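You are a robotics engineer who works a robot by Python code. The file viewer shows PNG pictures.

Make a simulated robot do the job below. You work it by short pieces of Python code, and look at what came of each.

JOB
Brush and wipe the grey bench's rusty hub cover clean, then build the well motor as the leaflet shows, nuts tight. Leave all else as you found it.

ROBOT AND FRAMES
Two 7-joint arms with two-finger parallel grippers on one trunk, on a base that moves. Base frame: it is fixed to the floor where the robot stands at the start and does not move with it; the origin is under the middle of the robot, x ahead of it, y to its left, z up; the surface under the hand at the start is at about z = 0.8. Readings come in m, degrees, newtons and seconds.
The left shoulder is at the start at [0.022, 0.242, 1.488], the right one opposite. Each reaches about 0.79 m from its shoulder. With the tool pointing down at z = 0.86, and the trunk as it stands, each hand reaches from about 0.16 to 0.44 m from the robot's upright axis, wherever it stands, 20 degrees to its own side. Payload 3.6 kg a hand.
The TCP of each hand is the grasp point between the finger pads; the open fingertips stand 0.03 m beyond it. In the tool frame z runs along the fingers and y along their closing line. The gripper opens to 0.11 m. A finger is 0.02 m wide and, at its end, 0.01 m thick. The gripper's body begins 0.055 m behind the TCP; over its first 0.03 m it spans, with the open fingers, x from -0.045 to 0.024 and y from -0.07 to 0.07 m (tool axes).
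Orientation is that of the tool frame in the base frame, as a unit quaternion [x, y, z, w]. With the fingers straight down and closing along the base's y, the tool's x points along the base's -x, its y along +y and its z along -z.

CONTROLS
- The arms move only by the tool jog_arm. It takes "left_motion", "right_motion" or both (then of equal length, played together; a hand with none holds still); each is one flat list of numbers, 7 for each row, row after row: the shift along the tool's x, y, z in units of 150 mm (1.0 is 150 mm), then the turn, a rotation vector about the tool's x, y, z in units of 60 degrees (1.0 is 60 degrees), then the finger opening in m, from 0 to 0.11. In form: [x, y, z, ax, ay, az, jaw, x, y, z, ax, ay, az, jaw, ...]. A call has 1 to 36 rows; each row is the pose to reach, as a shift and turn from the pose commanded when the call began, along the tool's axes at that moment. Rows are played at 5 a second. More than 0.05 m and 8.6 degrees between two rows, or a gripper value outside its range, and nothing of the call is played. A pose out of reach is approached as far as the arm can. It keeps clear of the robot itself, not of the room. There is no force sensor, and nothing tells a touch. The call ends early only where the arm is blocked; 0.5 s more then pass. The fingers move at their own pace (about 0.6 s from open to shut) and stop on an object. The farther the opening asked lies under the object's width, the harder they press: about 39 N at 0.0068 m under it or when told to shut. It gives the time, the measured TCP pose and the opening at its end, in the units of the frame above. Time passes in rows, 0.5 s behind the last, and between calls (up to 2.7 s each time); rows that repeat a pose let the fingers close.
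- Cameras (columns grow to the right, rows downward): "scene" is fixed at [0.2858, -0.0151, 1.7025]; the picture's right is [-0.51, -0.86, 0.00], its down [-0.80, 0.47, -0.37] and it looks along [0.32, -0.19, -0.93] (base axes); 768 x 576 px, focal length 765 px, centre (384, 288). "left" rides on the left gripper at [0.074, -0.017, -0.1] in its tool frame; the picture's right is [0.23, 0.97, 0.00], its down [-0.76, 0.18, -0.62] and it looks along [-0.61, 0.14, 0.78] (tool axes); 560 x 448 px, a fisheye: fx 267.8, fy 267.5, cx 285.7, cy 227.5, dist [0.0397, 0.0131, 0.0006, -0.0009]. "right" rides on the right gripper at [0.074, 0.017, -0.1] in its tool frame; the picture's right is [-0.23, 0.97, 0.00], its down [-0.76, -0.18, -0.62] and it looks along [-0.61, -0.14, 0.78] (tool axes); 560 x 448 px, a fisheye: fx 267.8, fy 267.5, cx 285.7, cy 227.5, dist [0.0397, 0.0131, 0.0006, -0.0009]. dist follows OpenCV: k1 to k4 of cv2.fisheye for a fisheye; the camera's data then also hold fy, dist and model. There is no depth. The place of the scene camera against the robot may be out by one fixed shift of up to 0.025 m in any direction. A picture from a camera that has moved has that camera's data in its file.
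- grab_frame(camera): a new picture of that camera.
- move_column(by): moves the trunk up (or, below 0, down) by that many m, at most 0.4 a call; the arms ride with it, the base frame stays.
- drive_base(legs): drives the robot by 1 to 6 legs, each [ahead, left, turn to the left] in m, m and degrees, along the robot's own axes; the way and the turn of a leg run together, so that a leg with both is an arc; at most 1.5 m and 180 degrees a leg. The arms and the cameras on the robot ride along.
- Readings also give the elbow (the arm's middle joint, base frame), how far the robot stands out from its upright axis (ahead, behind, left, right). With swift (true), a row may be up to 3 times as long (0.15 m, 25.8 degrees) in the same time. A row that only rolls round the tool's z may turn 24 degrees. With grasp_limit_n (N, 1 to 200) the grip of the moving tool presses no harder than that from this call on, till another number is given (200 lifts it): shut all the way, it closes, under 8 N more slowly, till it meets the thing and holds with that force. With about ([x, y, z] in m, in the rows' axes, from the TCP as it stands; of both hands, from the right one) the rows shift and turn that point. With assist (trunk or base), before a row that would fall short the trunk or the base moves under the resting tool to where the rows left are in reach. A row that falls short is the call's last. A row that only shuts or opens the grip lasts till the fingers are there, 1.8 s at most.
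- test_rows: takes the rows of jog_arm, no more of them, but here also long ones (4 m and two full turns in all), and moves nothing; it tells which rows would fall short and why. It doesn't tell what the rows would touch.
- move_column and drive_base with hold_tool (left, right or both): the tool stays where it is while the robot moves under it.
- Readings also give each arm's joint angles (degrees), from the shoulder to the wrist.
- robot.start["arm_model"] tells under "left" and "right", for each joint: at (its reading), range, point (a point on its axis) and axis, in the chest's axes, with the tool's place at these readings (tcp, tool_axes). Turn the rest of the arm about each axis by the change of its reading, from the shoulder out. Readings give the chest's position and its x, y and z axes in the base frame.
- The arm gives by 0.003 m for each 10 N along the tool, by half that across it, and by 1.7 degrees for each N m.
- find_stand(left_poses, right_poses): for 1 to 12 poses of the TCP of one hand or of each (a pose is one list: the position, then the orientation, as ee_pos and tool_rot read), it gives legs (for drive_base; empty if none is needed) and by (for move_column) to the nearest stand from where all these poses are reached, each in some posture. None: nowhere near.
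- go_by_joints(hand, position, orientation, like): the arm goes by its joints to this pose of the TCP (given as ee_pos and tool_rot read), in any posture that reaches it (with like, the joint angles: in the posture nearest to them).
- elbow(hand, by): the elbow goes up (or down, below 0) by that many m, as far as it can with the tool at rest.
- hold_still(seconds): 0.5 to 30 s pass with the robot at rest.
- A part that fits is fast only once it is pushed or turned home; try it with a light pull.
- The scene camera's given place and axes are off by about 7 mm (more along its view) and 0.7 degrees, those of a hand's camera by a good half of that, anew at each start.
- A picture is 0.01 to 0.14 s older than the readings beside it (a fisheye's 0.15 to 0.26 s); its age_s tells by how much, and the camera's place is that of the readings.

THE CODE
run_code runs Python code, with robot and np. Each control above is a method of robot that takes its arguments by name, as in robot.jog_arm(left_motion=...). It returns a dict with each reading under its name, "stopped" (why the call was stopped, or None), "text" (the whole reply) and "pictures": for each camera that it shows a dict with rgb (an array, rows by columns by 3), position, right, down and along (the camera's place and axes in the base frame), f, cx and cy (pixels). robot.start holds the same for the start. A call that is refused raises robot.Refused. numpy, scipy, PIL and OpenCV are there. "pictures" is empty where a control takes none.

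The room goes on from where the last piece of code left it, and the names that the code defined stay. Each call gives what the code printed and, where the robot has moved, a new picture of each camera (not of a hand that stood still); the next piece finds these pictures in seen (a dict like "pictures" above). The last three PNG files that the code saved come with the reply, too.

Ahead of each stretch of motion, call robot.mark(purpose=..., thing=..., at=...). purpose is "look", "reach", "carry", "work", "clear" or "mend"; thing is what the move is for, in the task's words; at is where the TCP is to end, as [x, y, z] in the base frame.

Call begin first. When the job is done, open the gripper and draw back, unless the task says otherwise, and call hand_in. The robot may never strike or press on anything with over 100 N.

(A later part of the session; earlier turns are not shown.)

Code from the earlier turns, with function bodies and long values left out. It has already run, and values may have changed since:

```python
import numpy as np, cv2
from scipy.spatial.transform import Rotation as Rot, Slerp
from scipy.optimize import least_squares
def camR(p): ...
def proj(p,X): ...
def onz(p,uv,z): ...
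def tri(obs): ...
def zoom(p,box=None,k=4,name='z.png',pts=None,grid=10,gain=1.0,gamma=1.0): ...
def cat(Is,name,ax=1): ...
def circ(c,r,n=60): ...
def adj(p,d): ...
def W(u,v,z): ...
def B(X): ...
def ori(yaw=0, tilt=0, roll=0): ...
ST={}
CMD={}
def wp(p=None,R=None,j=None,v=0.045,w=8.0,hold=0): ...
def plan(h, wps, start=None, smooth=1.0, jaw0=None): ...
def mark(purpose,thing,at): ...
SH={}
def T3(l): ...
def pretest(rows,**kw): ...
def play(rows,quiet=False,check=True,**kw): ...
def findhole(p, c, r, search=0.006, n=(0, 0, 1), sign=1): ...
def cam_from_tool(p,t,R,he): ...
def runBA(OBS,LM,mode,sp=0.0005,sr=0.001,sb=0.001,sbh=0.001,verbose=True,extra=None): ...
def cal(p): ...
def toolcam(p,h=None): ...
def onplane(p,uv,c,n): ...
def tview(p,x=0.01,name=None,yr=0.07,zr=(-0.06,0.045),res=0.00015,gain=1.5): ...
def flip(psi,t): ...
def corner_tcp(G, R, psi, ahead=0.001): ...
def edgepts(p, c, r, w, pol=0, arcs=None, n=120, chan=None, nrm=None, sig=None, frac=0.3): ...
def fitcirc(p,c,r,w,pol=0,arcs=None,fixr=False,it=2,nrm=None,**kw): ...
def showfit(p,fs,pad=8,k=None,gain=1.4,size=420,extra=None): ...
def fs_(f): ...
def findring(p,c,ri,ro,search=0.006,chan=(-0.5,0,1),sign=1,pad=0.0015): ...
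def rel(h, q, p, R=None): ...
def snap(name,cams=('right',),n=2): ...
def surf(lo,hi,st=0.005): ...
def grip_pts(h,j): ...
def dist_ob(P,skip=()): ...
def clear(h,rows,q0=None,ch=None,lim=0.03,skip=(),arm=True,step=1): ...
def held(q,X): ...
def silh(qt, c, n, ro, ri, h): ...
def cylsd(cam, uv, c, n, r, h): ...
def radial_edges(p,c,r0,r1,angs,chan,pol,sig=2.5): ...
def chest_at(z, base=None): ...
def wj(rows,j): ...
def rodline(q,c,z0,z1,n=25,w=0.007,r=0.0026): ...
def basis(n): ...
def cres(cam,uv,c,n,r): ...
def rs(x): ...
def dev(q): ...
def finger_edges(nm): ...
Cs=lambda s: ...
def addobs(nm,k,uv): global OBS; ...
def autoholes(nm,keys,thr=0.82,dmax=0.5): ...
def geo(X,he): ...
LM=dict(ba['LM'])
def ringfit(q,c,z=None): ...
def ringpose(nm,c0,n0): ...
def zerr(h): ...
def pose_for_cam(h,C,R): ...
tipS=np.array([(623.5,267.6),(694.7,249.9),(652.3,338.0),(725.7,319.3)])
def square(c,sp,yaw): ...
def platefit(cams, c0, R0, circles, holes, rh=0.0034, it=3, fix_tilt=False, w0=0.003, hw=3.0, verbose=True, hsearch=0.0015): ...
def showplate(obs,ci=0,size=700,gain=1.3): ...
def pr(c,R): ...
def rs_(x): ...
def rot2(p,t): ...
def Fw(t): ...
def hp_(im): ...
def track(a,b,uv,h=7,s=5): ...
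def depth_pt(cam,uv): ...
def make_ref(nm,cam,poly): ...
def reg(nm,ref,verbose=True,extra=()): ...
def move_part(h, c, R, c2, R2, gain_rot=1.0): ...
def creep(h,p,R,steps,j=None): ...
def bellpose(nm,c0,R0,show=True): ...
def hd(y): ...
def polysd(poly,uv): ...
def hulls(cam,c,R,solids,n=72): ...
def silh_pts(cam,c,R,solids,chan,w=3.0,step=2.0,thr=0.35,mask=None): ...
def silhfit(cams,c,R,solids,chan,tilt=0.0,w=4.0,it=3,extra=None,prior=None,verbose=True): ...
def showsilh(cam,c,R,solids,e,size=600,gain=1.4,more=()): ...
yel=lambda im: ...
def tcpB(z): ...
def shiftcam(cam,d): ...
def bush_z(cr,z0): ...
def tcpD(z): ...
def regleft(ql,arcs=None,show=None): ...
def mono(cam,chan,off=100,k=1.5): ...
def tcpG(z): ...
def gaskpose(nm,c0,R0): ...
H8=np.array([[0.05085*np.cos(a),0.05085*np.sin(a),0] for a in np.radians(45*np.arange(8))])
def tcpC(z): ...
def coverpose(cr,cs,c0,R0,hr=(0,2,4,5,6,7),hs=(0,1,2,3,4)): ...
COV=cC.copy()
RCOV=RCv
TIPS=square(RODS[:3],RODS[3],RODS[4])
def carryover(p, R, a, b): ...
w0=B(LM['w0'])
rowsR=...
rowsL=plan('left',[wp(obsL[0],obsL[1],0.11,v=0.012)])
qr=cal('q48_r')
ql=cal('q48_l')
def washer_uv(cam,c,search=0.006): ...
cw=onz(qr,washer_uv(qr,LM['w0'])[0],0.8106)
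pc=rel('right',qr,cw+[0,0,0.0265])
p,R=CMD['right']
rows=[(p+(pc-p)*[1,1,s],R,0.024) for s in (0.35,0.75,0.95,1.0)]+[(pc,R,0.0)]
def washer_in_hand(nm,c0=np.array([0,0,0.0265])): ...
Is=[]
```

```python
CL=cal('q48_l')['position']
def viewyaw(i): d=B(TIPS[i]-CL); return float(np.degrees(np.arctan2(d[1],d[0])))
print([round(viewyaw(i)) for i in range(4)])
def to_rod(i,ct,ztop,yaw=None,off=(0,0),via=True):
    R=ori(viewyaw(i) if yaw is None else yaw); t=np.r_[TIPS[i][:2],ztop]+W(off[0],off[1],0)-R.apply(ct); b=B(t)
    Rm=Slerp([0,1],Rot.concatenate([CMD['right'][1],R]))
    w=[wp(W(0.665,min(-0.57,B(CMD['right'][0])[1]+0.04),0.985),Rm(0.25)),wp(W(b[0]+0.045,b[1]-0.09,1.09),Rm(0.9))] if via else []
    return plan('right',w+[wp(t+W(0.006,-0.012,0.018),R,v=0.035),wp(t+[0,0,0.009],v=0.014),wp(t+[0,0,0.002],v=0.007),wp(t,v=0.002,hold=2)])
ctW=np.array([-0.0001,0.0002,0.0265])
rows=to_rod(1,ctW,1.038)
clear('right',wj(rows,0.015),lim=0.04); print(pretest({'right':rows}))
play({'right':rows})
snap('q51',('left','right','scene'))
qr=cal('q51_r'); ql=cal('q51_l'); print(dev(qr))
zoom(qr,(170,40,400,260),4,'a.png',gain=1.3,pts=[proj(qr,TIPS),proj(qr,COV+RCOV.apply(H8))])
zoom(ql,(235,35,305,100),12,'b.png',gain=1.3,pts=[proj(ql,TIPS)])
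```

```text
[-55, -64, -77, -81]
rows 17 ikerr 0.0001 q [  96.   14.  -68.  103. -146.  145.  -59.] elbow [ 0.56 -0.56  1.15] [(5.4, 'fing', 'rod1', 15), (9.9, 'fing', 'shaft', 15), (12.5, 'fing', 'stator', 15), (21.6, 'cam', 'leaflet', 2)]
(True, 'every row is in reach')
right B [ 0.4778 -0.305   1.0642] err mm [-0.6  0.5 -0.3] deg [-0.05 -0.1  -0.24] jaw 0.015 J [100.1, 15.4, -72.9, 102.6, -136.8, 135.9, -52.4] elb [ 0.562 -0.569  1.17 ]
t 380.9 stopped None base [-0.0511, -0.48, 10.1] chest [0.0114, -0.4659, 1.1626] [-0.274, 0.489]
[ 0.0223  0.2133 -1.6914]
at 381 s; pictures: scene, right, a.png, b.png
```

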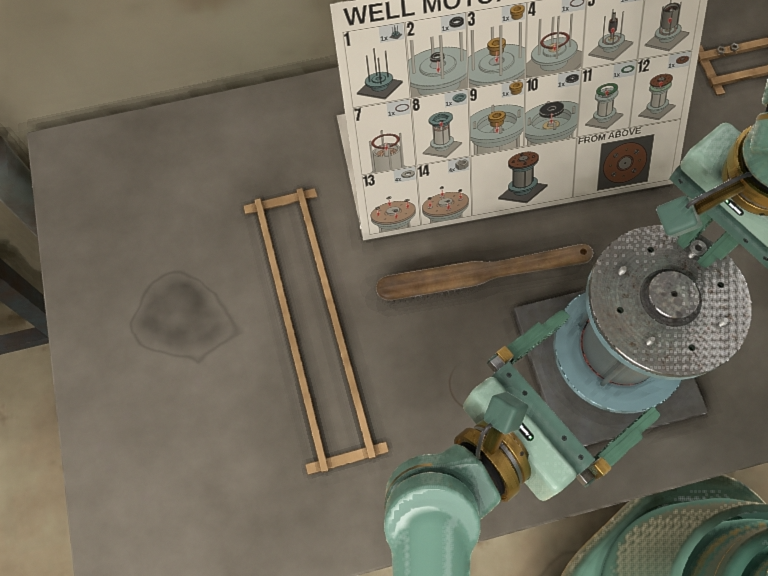

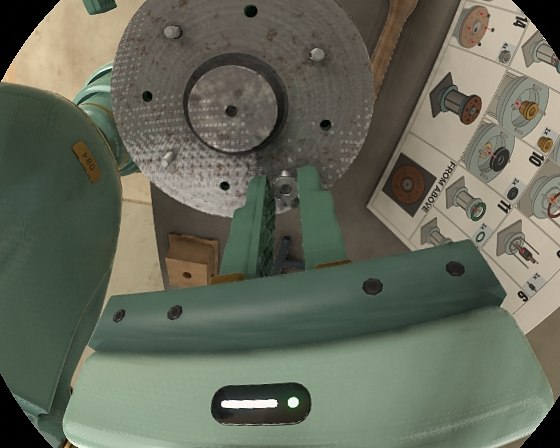

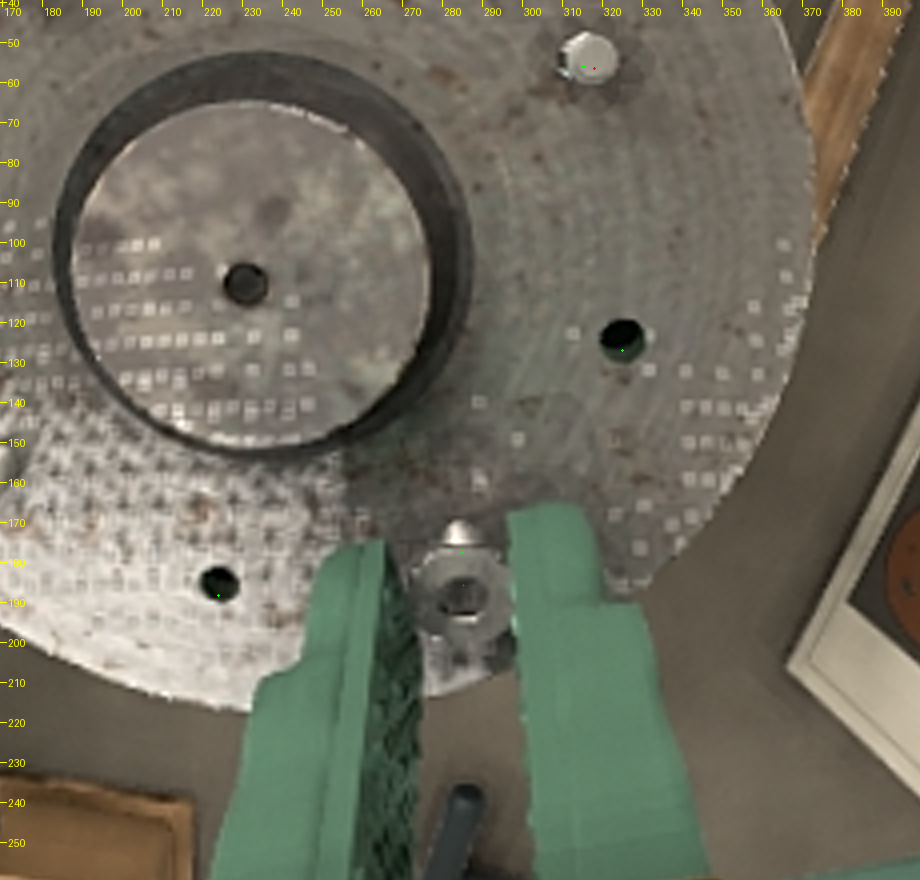

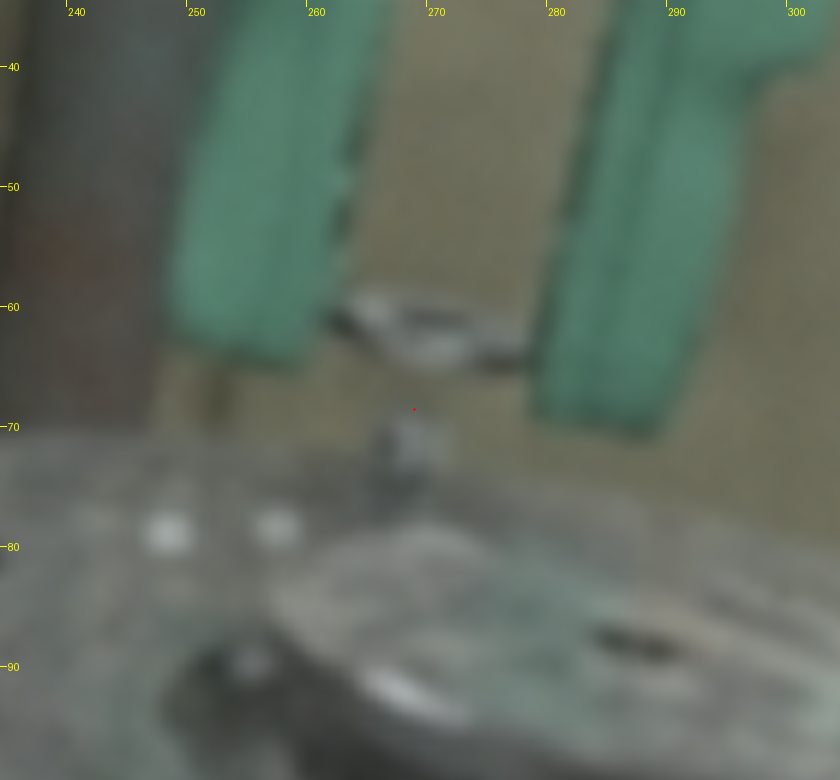

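```python
HOLES=COV+RCOV.apply(H8)
def regcam(cam,idx=(0,2,4,6),search=0.005,sr=0.002,extra=(),verbose=True,thr=0.78):
    c=cam; 
    for it in range(2):
        U=[];X=[];I=[]
        for i in idx:
            uv,sc=findhole(c,HOLES[i],0.0031,search=search if it==0 else 0.0015)
            if uv is not None and sc>thr: U.append(uv);X.append(HOLES[i]);I.append(i)
        for P,uv in extra: U.append(uv);X.append(P);I.append('x')
        U=np.array(U);X=np.array(X)
        f=lambda x: np.r_[(proj(adj(cam,x),X)-U).ravel()/0.15,x[:3]/0.002,x[3:]/sr]
        s=least_squares(f,np.zeros(6),loss='soft_l1',x_scale=0.001); c=adj(cam,s.x)
    if verbose: print('regcam',I,'shift',(B(s.x[:3])*1000).round(2),np.degrees(s.x[3:]).round(2),'res',(s.fun[:-6]*0.15).round(2))
    return c
cr=regcam(qr); cl=regcam(cal('q48_l'),thr=0.6); cs=regcam(cal('q46_s'))
tl=[(220.4,84.0),(268.4,70.3),(315.0,119.2),(342.5,97.2)]
Is=[]
for i in range(4):
    uv=proj(cr,TIPS[i]); Is.append(zoom(cr,(uv[0]-14,uv[1]-16,uv[0]+14,uv[1]+12),14,None,pts=[proj(cr,circ(TIPS[i],0.0024,16)),proj(cr,circ(np.r_[TIPS[i][:2],COV[2]],0.003,16))],grid=5,gain=1.3))
Js=[]
for i in range(4):
    uv=proj(cl,TIPS[i]); Js.append(zoom(cl,(uv[0]-14,uv[1]-8,uv[0]+14,uv[1]+20),14,None,pts=[proj(cl,circ(TIPS[i],0.0024,16)),proj(cl,circ(np.r_[TIPS[i][:2],COV[2]],0.003,16))],grid=5,gain=1.3))
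cat([cat(Is,'t.png'),cat(Js,'t.png')],'a.png',0)
for i in range(4): print(T3([(cl,np.array(tl[i])),(cal('q46_s'),tipS[i])]))
```

```text
regcam [0, 4, 6] shift [ 0.15 -1.08  2.05] [0.03 0.01 0.03] res [-0.03  0.05 -0.1  -0.01  0.17 -0.05]
regcam [0, 2, 4] shift [-2.56  0.32  0.26] [-0.08  0.03  0.39] res [-0.11 -0.08  0.11  0.17 -0.02 -0.08]
regcam [0, 2, 4, 6] shift [-0.45  1.02  1.08] [-0.04  0.03  0.05] res [ 0.06  0.04 -0.18  0.12  0.01 -0.04  0.05 -0.1 ]
(array([ 0.4786, -0.2343,  1.0305]), [[-0.4, -0.0], [0.2, 0.2]])
(array([ 0.479 , -0.3065,  1.0304]), [[-0.1, -0.0], [0.1, 0.1]])
(array([ 0.4066, -0.235 ,  1.0299]), [[-0.9, -0.4], [0.3, 0.6]])
(array([ 0.4069, -0.3069,  1.0303]), [[-0.2, -0.1], [0.1, 0.2]])
at 381 s; pictures: t.png, a.png
```

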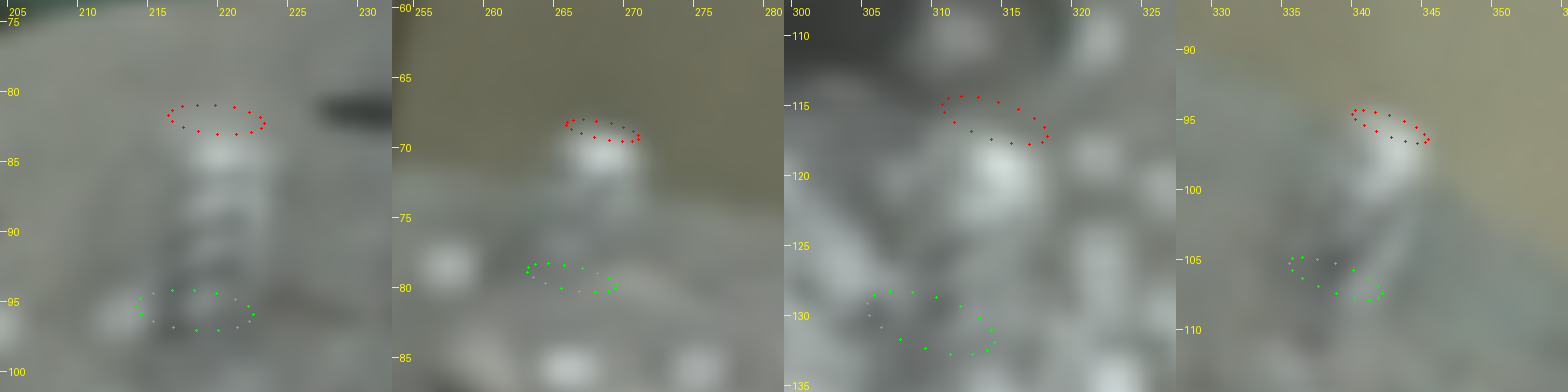

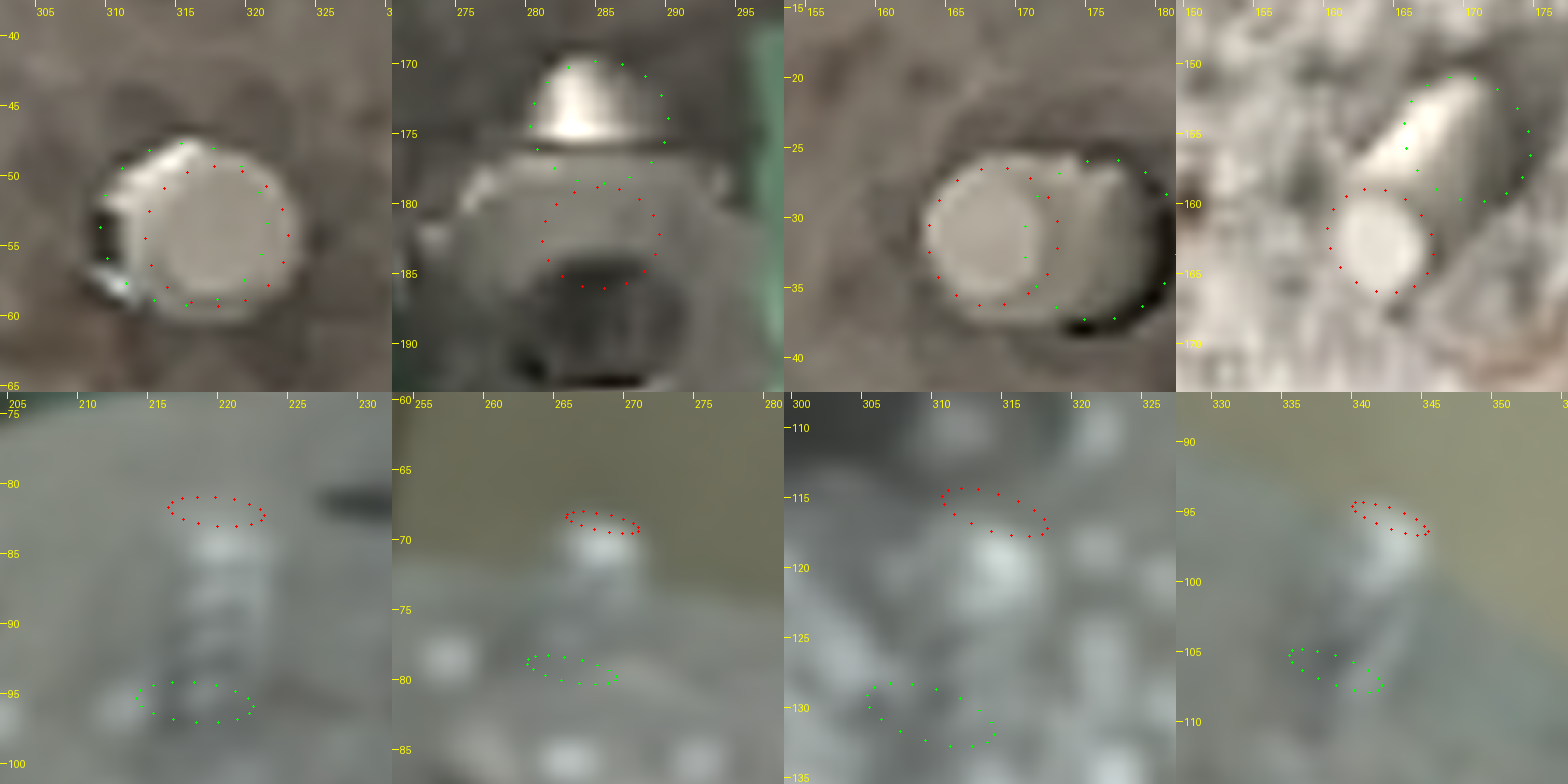

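```python
def held_w(cam0,cam,ct):
    # place of a point fixed in the tool, in the frame of the registered camera
    t,R=cam0['tool']; X=t+R.apply(ct); c=camR(cam0)@(X-cam0['position']); return cam['position']+camR(cam).T@c
cl=regcam(ql,thr=0.6)
f,f2,tc=washer_in_hand('q51_r')
print('by right cam',(B(held_w(qr,cr,ctW)-TIPS[1])*1000).round(2))
X,e=tri([(cr,proj(tc,ctW)),(cl,np.array([270.5,61.4]))]); print('stereo',(B(X-TIPS[1])*1000).round(2),e)
cs=cal('q51_s'); zoom(cs,(680,232,715,265),20,'a.png',pts=[proj(cs,circ(X,0.008,24)),proj(cs,circ(X,0.0035,16))],grid=5,gain=1.2)
```

```text
regcam [0, 2, 4] shift [-1.58  0.85  0.29] [0.   0.09 0.24] res [-0.14  0.03  0.09  0.04  0.01 -0.07]
q51_r [ 0.13 -0.17 26.5 ] 8.16 46 [ 0.23  0.28 26.5 ] 3.35
by right cam [ 0.17 -0.84  6.23]
stereo [ 0.18 -0.53  6.69] [[0.1, -0.0], [0.1, 0.0]]
at 381 s; pictures: a.png
```

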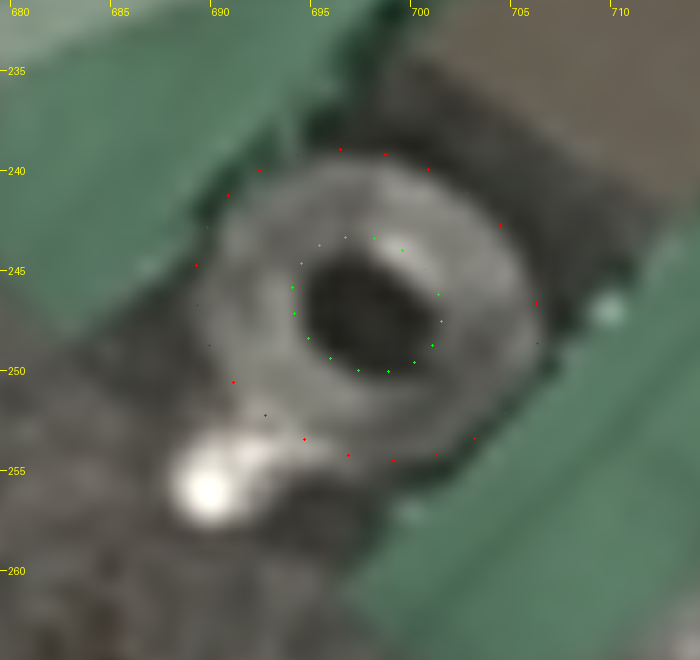

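```python
p,R=CMD['right']; p1=p+W(-0.0002,0.0006,0)
play({'right':[(p1+[0,0,-dz],R,0.0) for dz in (0.0015,0.004,0.0065,0.009,0.0115,0.0125)]})
snap('q52',('left','right'))
f,f2,tc=washer_in_hand('q52_r')
cat([zoom(SH['q52_r'],(255,160,320,220),12,None,gain=1.3),zoom(SH['q52_l'],(235,45,305,105),12,None,gain=1.3)],'a.png')
```

```text
right B [ 0.4793 -0.3044  1.0505] err mm [ 1.1  0.6 -1.5] deg [-0.15 -0.06 -0.24] jaw 0.015 J [98.6, 15.3, -73.6, 103.1, -137.5, 134.6, -51.6] elb [ 0.563 -0.57   1.162]
t 382.4 stopped None base [-0.0511, -0.48, 10.1] chest [0.0114, -0.466, 1.1626] [-0.274, 0.489]
q52_r [ 0.26  0.35 26.5 ] 8.32 55 [ 0.16  0.39 26.5 ] 3.96
at 382 s; pictures: scene, right, a.png
```

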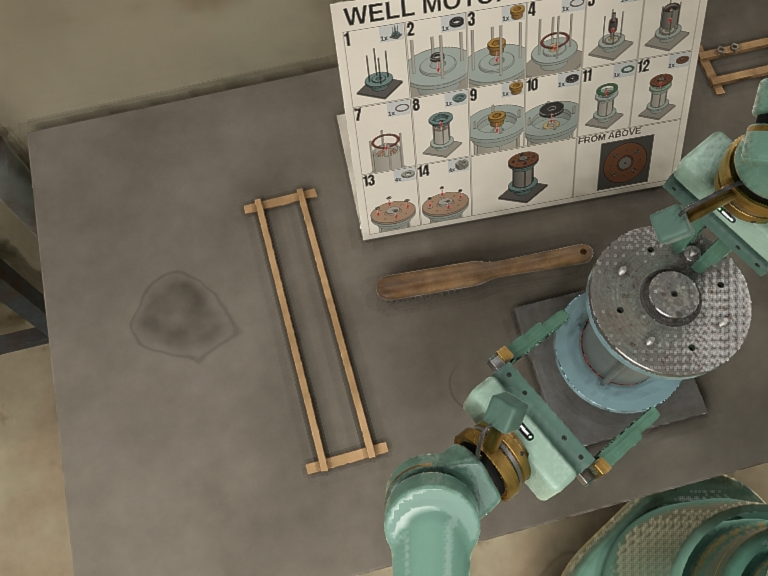

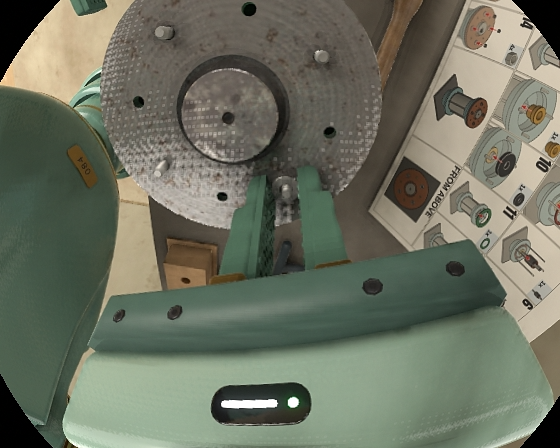

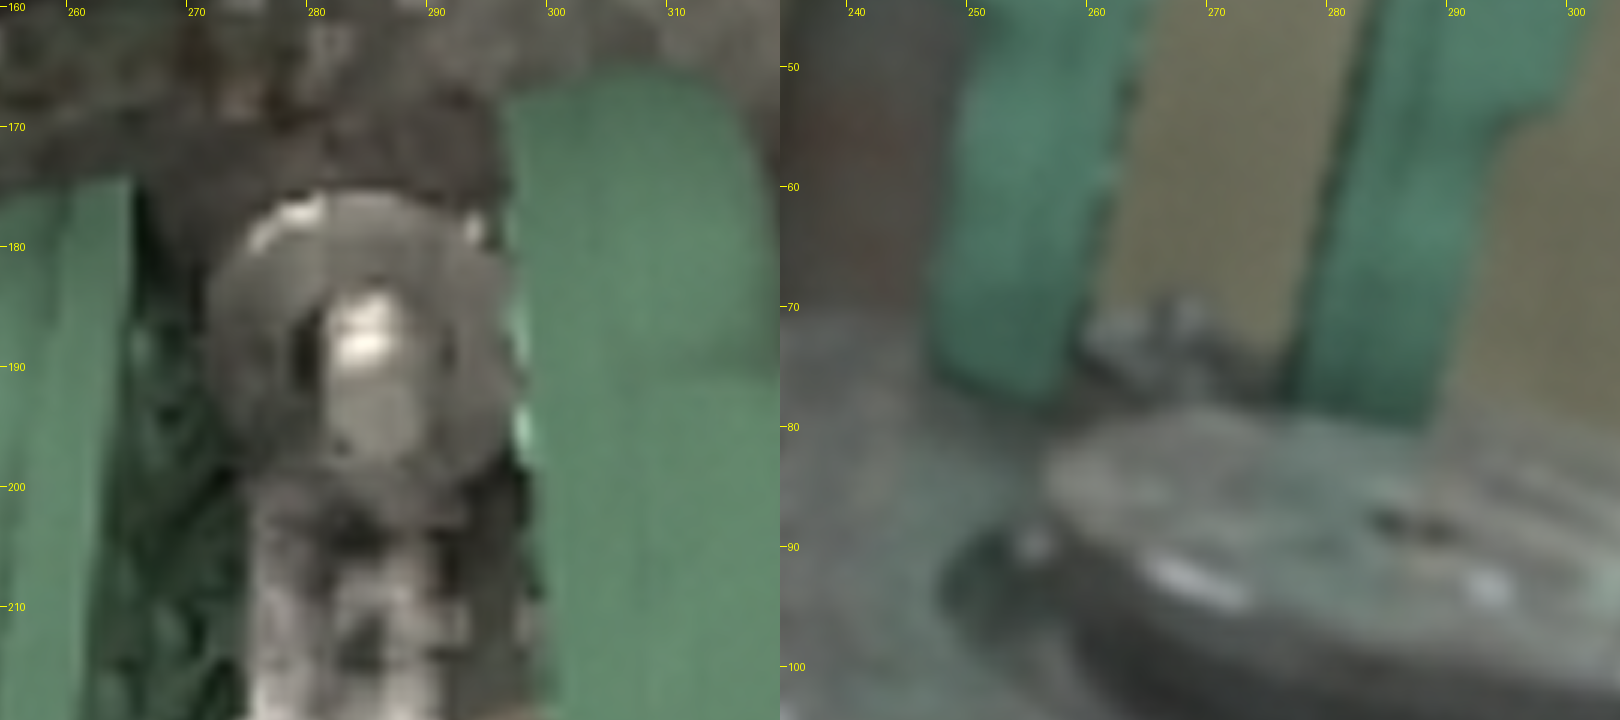

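```python
def to_rack(uv,zh,yaw=-90,j=0.024,j0=0.022):
    p,R0=CMD['right']; b=B(p); R=ori(yaw); Rm=Slerp([0,1],Rot.concatenate([R0,R])); hov=W(uv[0],uv[1],zh)
    rows=plan('right',[wp(W(b[0],b[1],1.082),v=0.02),wp(W(b[0]+0.045,b[1]-0.10,1.09),Rm(0.1)),wp(W(0.665,min(-0.58,uv[1]+0.05),0.985),Rm(0.75)),wp(hov+W(-0.015,0,0.04),R),wp(hov+[0,0,0.014],v=0.025),wp(hov+[0,0,0.002],v=0.011),wp(hov,v=0.002,hold=2)])
    return [(a,b_,j0 if i<3 else j) for i,(a,b_,c) in enumerate(rows)]
def release_go(name,nxt,uv,zh,zg,yaw=-90,j=0.024):
    p,R=CMD['right']; mark('clear',name,np.r_[p[:2],1.082]); play({'right':[(p,R,j)]},quiet=True)
    rows=to_rack(uv,zh,yaw,j,j); clear('right',rows[2:],lim=0.02); mark('reach',nxt,W(uv[0],uv[1],zg)); play({'right':rows})
release_go('first washer','second washer',(0.7825,-0.6425),0.853,0.837)
snap('q53',('left','right','scene'))
qr=cal('q53_r'); print(dev(qr)); uv,sc=washer_uv(qr,W(0.7825,-0.6425,0.8106)); cw=onz(qr,uv,0.8106); print(B(cw),sc,fs_(fitcirc(qr,cw,0.008,0.001,-1,chan=[0.0,0.3,0.7])))
cat([zoom(qr,(235,130,365,240),6,None,gain=1.4,pts=[proj(qr,circ(cw,0.008,24))]),zoom(SH['q53_s'],(672,236,712,272),18,None,gain=1.1)],'a.png')
```

```text
rows 17 ikerr 0.0000 q [  76.   55.  -72.   67. -132.   99.  -84.] elbow [ 0.54 -0.79  1.09] []
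right B [ 0.783  -0.6423  0.8525] err mm [ 0.5  0.2 -0.5] deg [-0.18  0.14  0.06] jaw 0.024 J [77.3, 55.6, -74.6, 67.2, -130.5, 98.7, -83.6] elb [ 0.535 -0.787  1.089]
t 387.0 stopped None base [-0.0511, -0.48, 10.1] chest [0.0109, -0.4649, 1.1623] [-0.274, 0.489]
[-1.6437 -0.0546 -0.971 ]
[ 0.7819 -0.6419  0.8106] 0.9470076560974121 c [ 781.98 -641.95  810.6 ] r 7.83 n 120/120 rms 0.14
at 387 s; pictures: scene, right, a.png
```

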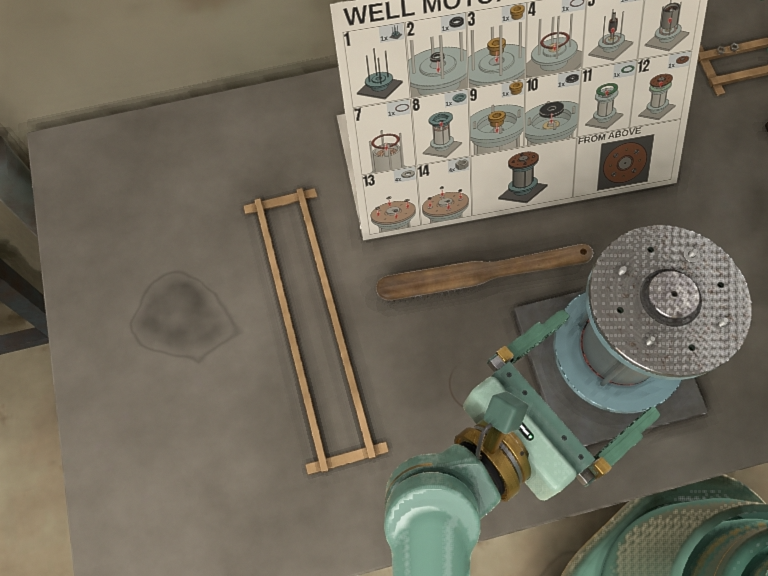

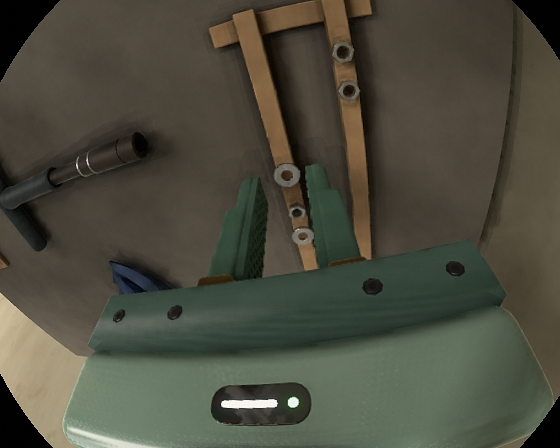

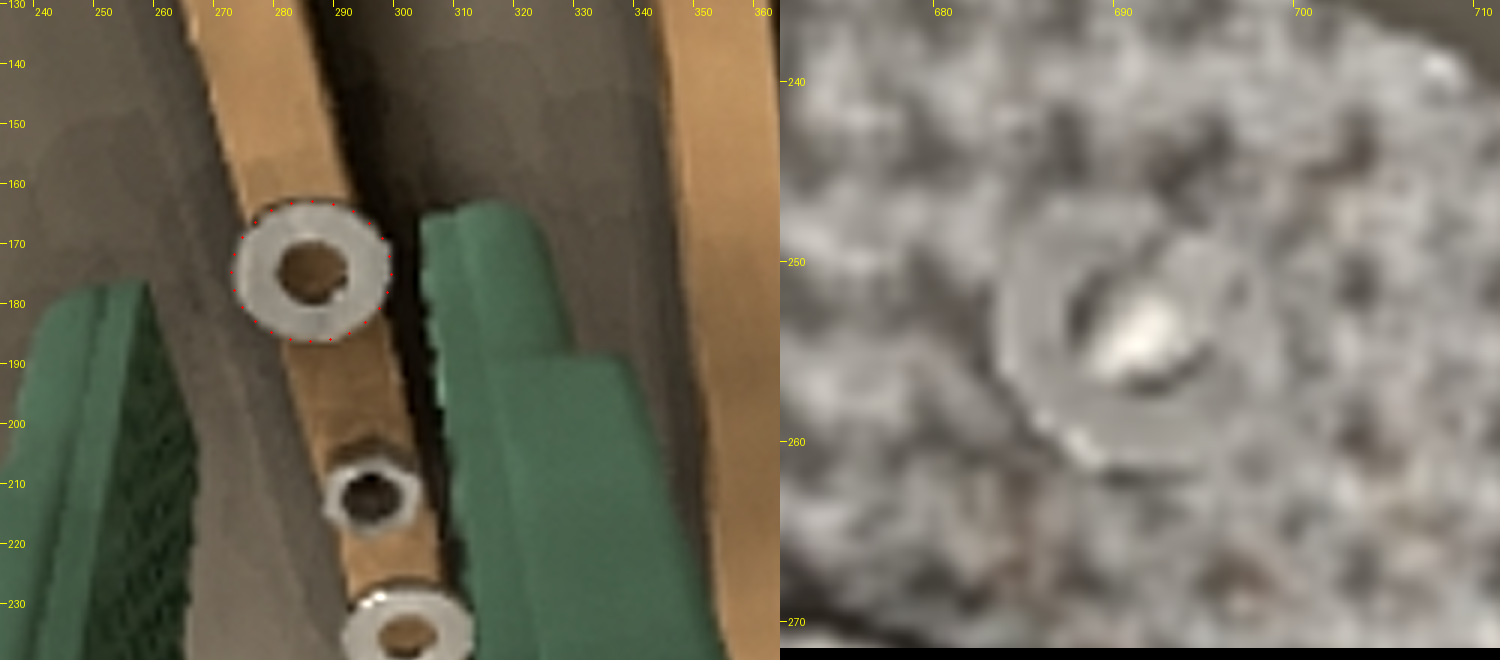

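```python
def pick_washer(qr,cw,name,i,nm):
    pc=rel('right',qr,cw+[0,0,0.0265]); p,R=CMD['right']
    play({'right':[(p+(pc-p)*[1,1,s],R,0.024) for s in (0.35,0.75,0.95,1.0)]+[(pc,R,0.0)]},grasp_limit_n=9)
    assert 0.0135<ST['right_gripper_width']<0.017
    snap(nm+'a',('right',)); f,f2,tc=washer_in_hand(nm+'a_r'); ct=f2['c'].copy()
    mark('carry',name,TIPS[i]+[0,0,0.02])
    st=(pc+[0,0,0.03],R); rows=[(pc+[0,0,dz],R,0.0) for dz in (0.003,0.012)]
    keep=CMD['right']; CMD['right']=(pc+[0,0,0.012],R)
    R2=ori(viewyaw(i)); t=np.r_[TIPS[i][:2],1.038]+W(0,0.0005,0)-R2.apply(ct); b=B(t); Rm=Slerp([0,1],Rot.concatenate([R,R2]))
    rows+=plan('right',[wp(pc+W(-0.008,0,0.04),v=0.028),wp(W(0.665,min(-0.58,B(pc)[1]+0.04),0.985),Rm(0.2)),wp(W(b[0]+0.045,b[1]-0.10,1.09),Rm(0.9)),wp(t+W(0.006,-0.012,0.018),R2,v=0.035),wp(t+[0,0,0.009],v=0.014),wp(t+[0,0,0.002],v=0.007),wp(t,v=0.002,hold=2)])
    CMD['right']=keep; clear('right',wj(rows[2:],0.015),lim=0.02); play({'right':rows}); return ct
def over_rod(nm,i,ct):
    snap(nm,('left','right','scene')); qr=cal(nm+'_r'); cr=regcam(qr); cl=regcam(cal(nm+'_l'),thr=0.6); cs=cal(nm+'_s')
    X=held_w(qr,cr,ct); print('offset from tip',(B(X-TIPS[i])*1000).round(2))
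    Is=[]
    for c_,k in ((cr,9),(cl,14),(cs,18)):
        uv=proj(c_,X); h=300/k; Is.append(zoom(c_,(uv[0]-h,uv[1]-h,uv[0]+h,uv[1]+h),k,None,pts=[proj(c_,circ(X,0.008,24)),proj(c_,circ(X,0.0035,12)),proj(c_,circ(TIPS[i],0.0024,8))],grid=10,gain=1.3))
    cat(Is,'a.png'); return X,cr,cl,cs
ct=pick_washer(qr,cw,'second washer',0,'q54')
X,cr,cl,cs=over_rod('q55',0,ct)
```

```text
right B [ 0.782  -0.6415  0.8383] err mm [-1.5  0.3  0.2] deg [-0.18  0.14  0.06] jaw 0.0149 J [75.8, 54.6, -74.4, 65.5, -130.1, 96.7, -83.4] elb [ 0.536 -0.785  1.084]
t 389.1 stopped None base [-0.0511, -0.48, 10.1] chest [0.011, -0.465, 1.1623] [-0.274, 0.489]
q54a_r [-1.03  0.25 26.5 ] 7.82 62 [-1.12  0.46 26.5 ] 3.58
rows 20 ikerr 0.0001 q [ 103.    3.  -77.   85. -135.  130.  -64.] elbow [ 0.54 -0.51  1.19] [(4.6, 'fing', 'shaft', 18), (5.4, 'fing', 'rod0', 18), (12.5, 'fing', 'stator', 18)]
right B [ 0.4764 -0.2328  1.0635] err mm [-1.  -0.2 -1. ] deg [ 0.    0.   -0.18] jaw 0.0149 J [103.4, 3.1, -76.5, 84.9, -135.1, 130.7, -63.7] elb [ 0.537 -0.506  1.185]
t 393.6 stopped None base [-0.0511, -0.48, 10.1] chest [0.011, -0.4647, 1.1621] [-0.274, 0.489]
regcam [0, 2, 4, 6] shift [ 0.8  -0.73  1.95] [ 0.06 -0.    0.16] res [ 0.25 -0.02 -0.1   0.09 -0.05 -0.02  0.02 -0.07]
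regcam [0, 2, 4] shift [-0.91  0.17 -0.04] [-0.07  0.05 -0.02] res [ 0.05 -0.03 -0.04  0.11  0.01 -0.09]
offset from tip [-0.27 -0.01  6.91]
at 394 s; pictures: scene, right, a.png
```

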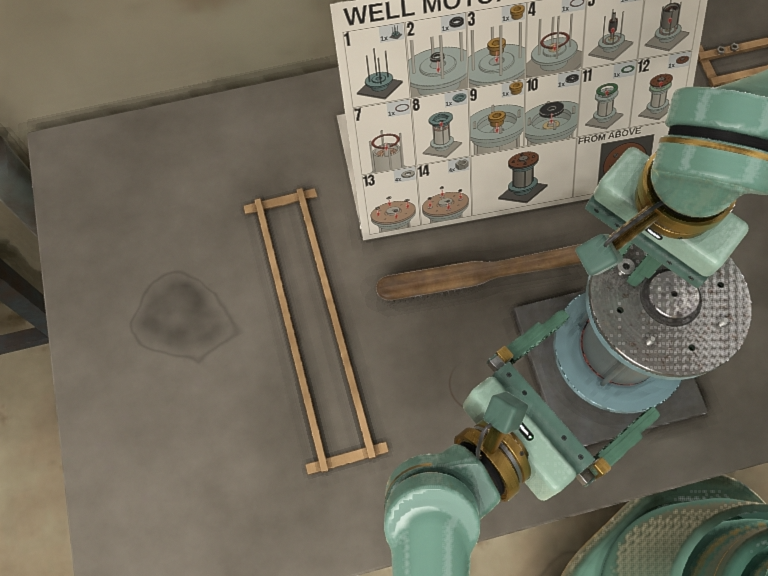

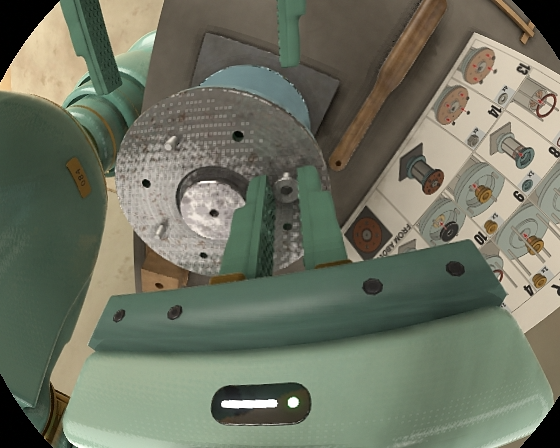

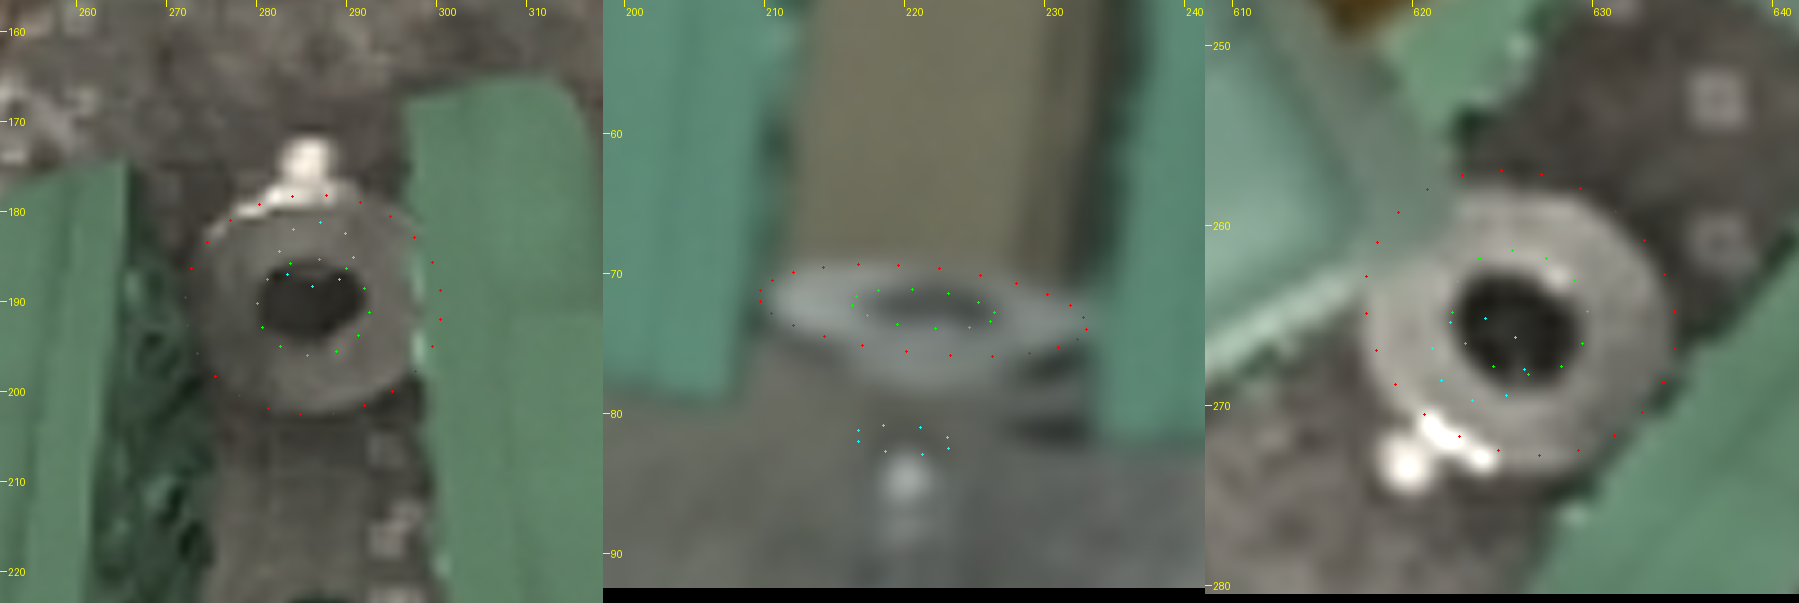

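```python
def set_washer(nm,i,X,corr=(0,0)):
    d=B(X-TIPS[i]); p,R=CMD['right']; p1=p+W(-d[0]+corr[0],-d[1]+corr[1],0); D=d[2]+0.0058
    play({'right':[(p1+[0,0,-D*s],R,0.0) for s in (0.12,0.32,0.52,0.72,0.92,1.0)]})
    snap(nm,('left','right')); uv=proj(cal(nm+'_l'),TIPS[i])
    cat([zoom(SH[nm+'_r'],(255,160,320,220),11,None,gain=1.3),zoom(SH[nm+'_l'],(uv[0]-30,uv[1]-25,uv[0]+30,uv[1]+35),11,None,gain=1.3)],'a.png')
set_washer('q56',0,X,(0.0002,0))
```

```text
right B [ 0.4772 -0.2306  1.0516] err mm [-0.6  2.  -0.2] deg [ 0.    0.   -0.18] jaw 0.0149 J [101.9, 3.4, -77.1, 85.5, -135.6, 129.5, -62.9] elb [ 0.539 -0.508  1.178]
t 395.2 stopped None base [-0.0511, -0.48, 10.1] chest [0.011, -0.4646, 1.1621] [-0.274, 0.489]
at 395 s; pictures: scene, right, a.png
```

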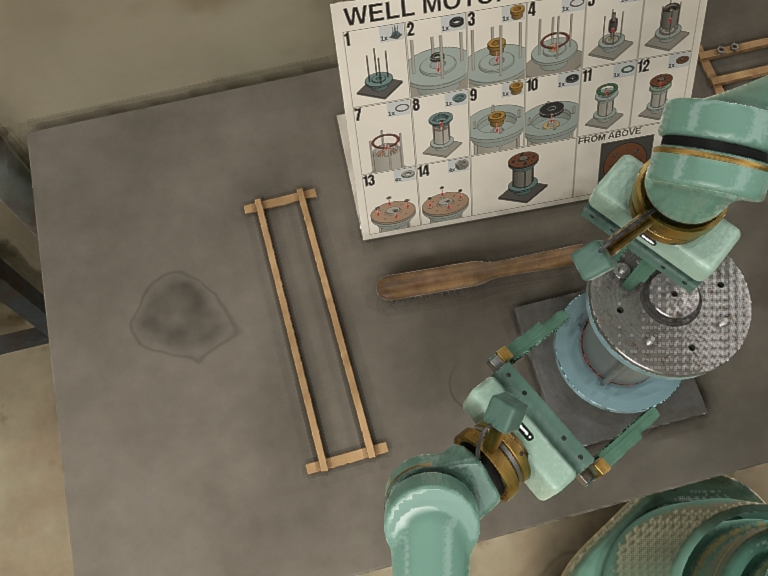

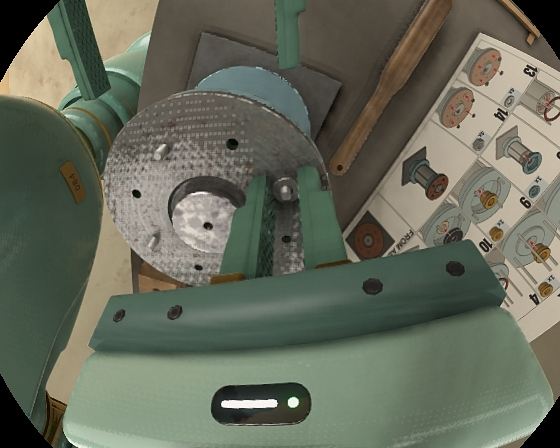

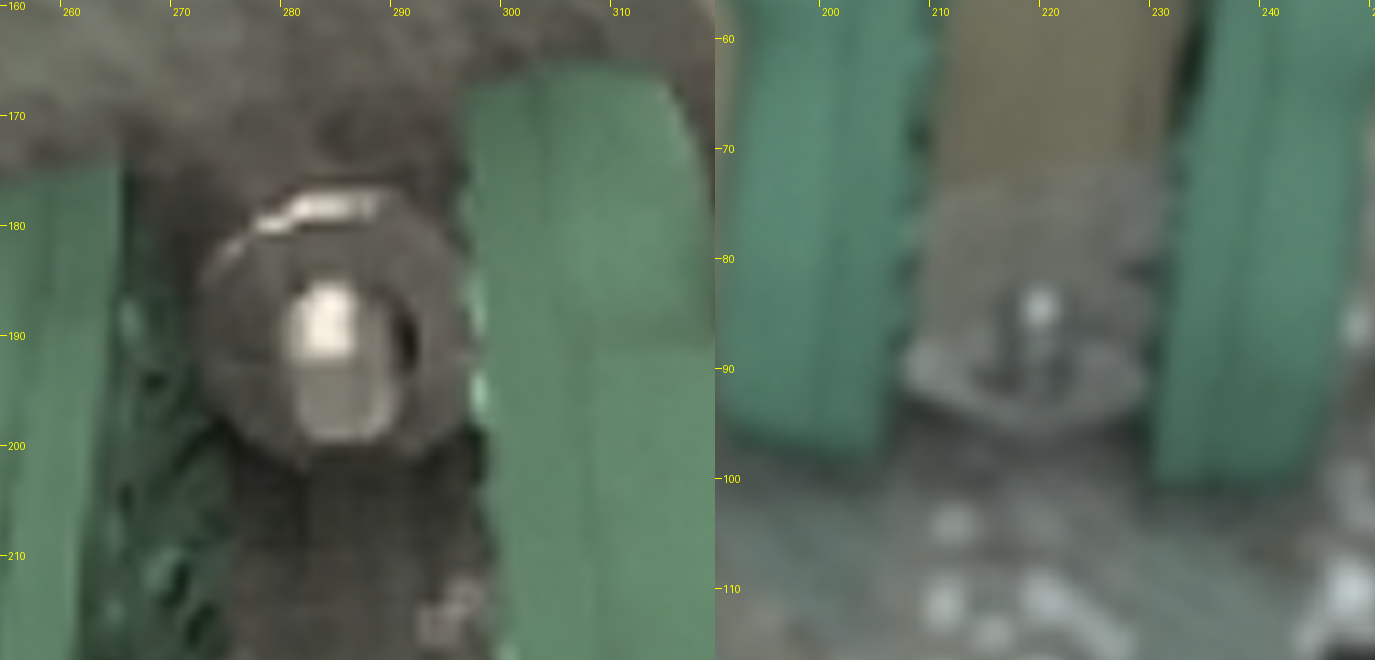

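```python
def release_go(name,nxt,uv,zh,zg,yaw=-90,j=0.024,j0=0.0205):
    p,R=CMD['right']; mark('clear',name,np.r_[p[:2],1.082]); play({'right':[(p,R,j0)]},quiet=True)
    rows=to_rack(uv,zh,yaw,j,j0); clear('right',rows[2:],lim=0.02); mark('reach',nxt,W(uv[0],uv[1],zg)); play({'right':rows})
def look_washer(nm,uv0):
    snap(nm,('right','scene','left')); qr=cal(nm+'_r'); print(dev(qr)); uv,sc=washer_uv(qr,W(uv0[0],uv0[1],0.8106)); cw=onz(qr,uv,0.8106); print(B(cw),sc,fs_(fitcirc(qr,cw,0.008,0.001,-1,chan=[0.0,0.3,0.7])))
    cat([zoom(qr,(235,130,365,240),6,None,gain=1.4,pts=[proj(qr,circ(cw,0.008,24))]),zoom(SH[nm+'_s'],(600,235,740,355),5.5,None,gain=1.1)],'a.png'); return qr,cw
release_go('second washer','third washer',(0.782,-0.692),0.853,0.837)
qr,cw=look_washer('q57',(0.782,-0.692))
```

```text
rows 19 ikerr 0.0000 q [  77.   61.  -75.   66. -127.   96.  -88.] elbow [ 0.52 -0.81  1.1 ] []
right B [ 0.7811 -0.6921  0.8539] err mm [-0.9 -0.1  0.9] deg [-0.09  0.07 -0.1 ] jaw 0.0242 J [76.1, 60.9, -74.2, 67.1, -128.1, 97.1, -88.3] elb [ 0.526 -0.816  1.095]
t 400.3 stopped None base [-0.0511, -0.48, 10.1] chest [0.011, -0.4649, 1.1622] [-0.274, 0.489]
[ 0.0709 -0.0596 -0.201 ]
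[ 0.7844 -0.6921  0.8106] 0.9427459836006165 c [ 784.6  -692.17  810.6 ] r 7.85 n 119/119 rms 0.14
at 400 s; pictures: scene, right, a.png
```

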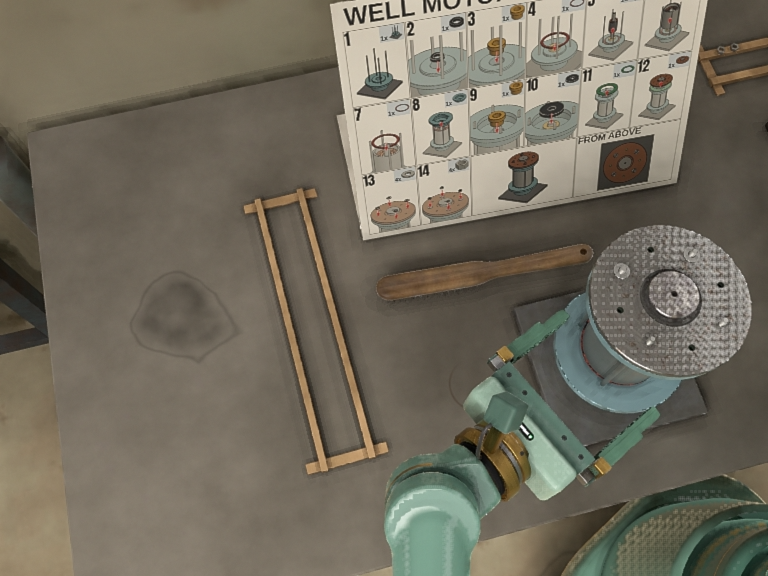

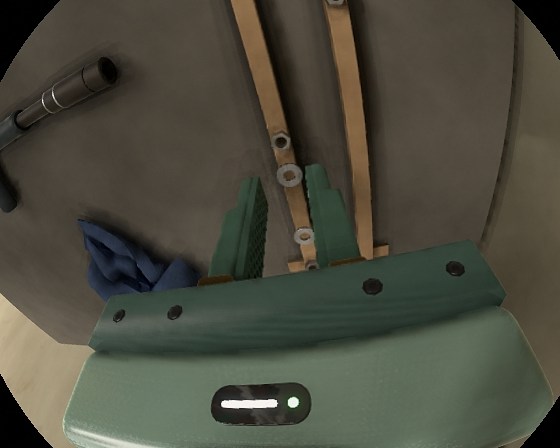

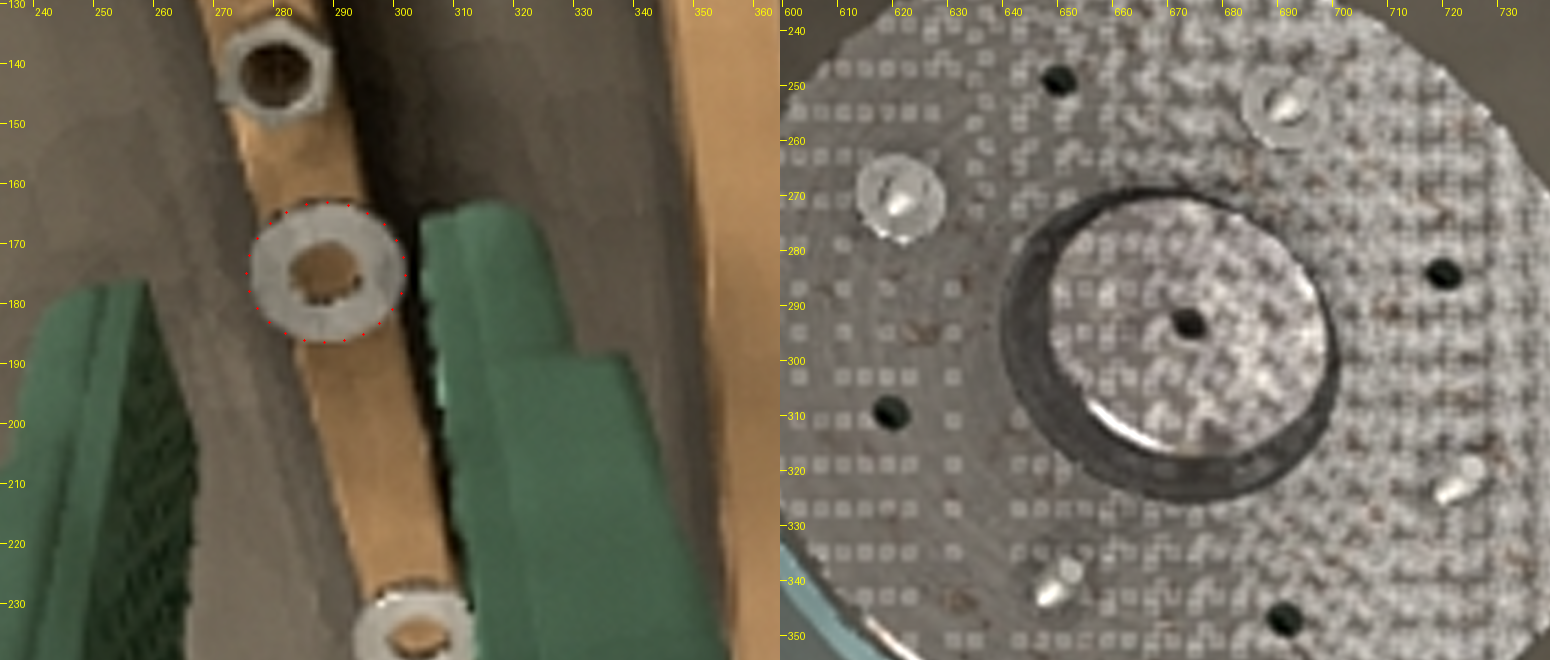

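```python
ct=pick_washer(qr,cw,'third washer',2,'q58')
X,cr,cl,cs=over_rod('q59',2,ct)
```

```text
right B [ 0.7837 -0.6921  0.8382] err mm [-0.6 -0.1  0.9] deg [-0.02  0.16 -0.1 ] jaw 0.0151 J [74.5, 59.4, -74.0, 64.5, -127.4, 94.8, -88.4] elb [ 0.526 -0.809  1.085]
t 402.4 stopped None base [-0.0511, -0.48, 10.1] chest [0.011, -0.4649, 1.1622] [-0.274, 0.489]
q58a_r [-1.89  0.12 26.5 ] 7.87 58 [-1.96  0.24 26.5 ] 3.56
rows 22 ikerr 0.0001 q [ 101.   -2.  -73.   93. -139.  135.  -32.] elbow [ 0.52 -0.48  1.17] [(5.4, 'fing', 'rod2', 20), (8.9, 'fing', 'shaft', 20), (12.5, 'fing', 'stator', 20)]
right B [ 0.406  -0.23    1.0637] err mm [ 0.1  1.5 -0.8] deg [-0.06 -0.1  -0.45] jaw 0.0151 J [102.4, -1.8, -74.7, 92.9, -135.8, 133.1, -30.5] elb [ 0.524 -0.484  1.178]
t 407.9 stopped None base [-0.0511, -0.48, 10.1] chest [0.0106, -0.4648, 1.1598] [-0.274, 0.489]
regcam [0, 2] shift [-1.53 -1.58  0.88] [-0.01  0.01  0.12] res [ 0.08 -0.06 -0.06  0.05]
regcam [2, 4] shift [-7.85 13.83  6.48] [-0.08  0.29  0.02] res [-0.03  0.16  0.06 -0.23]
offset from tip [-0.83 -0.02  6.13]
at 408 s; pictures: scene, right, a.png
```

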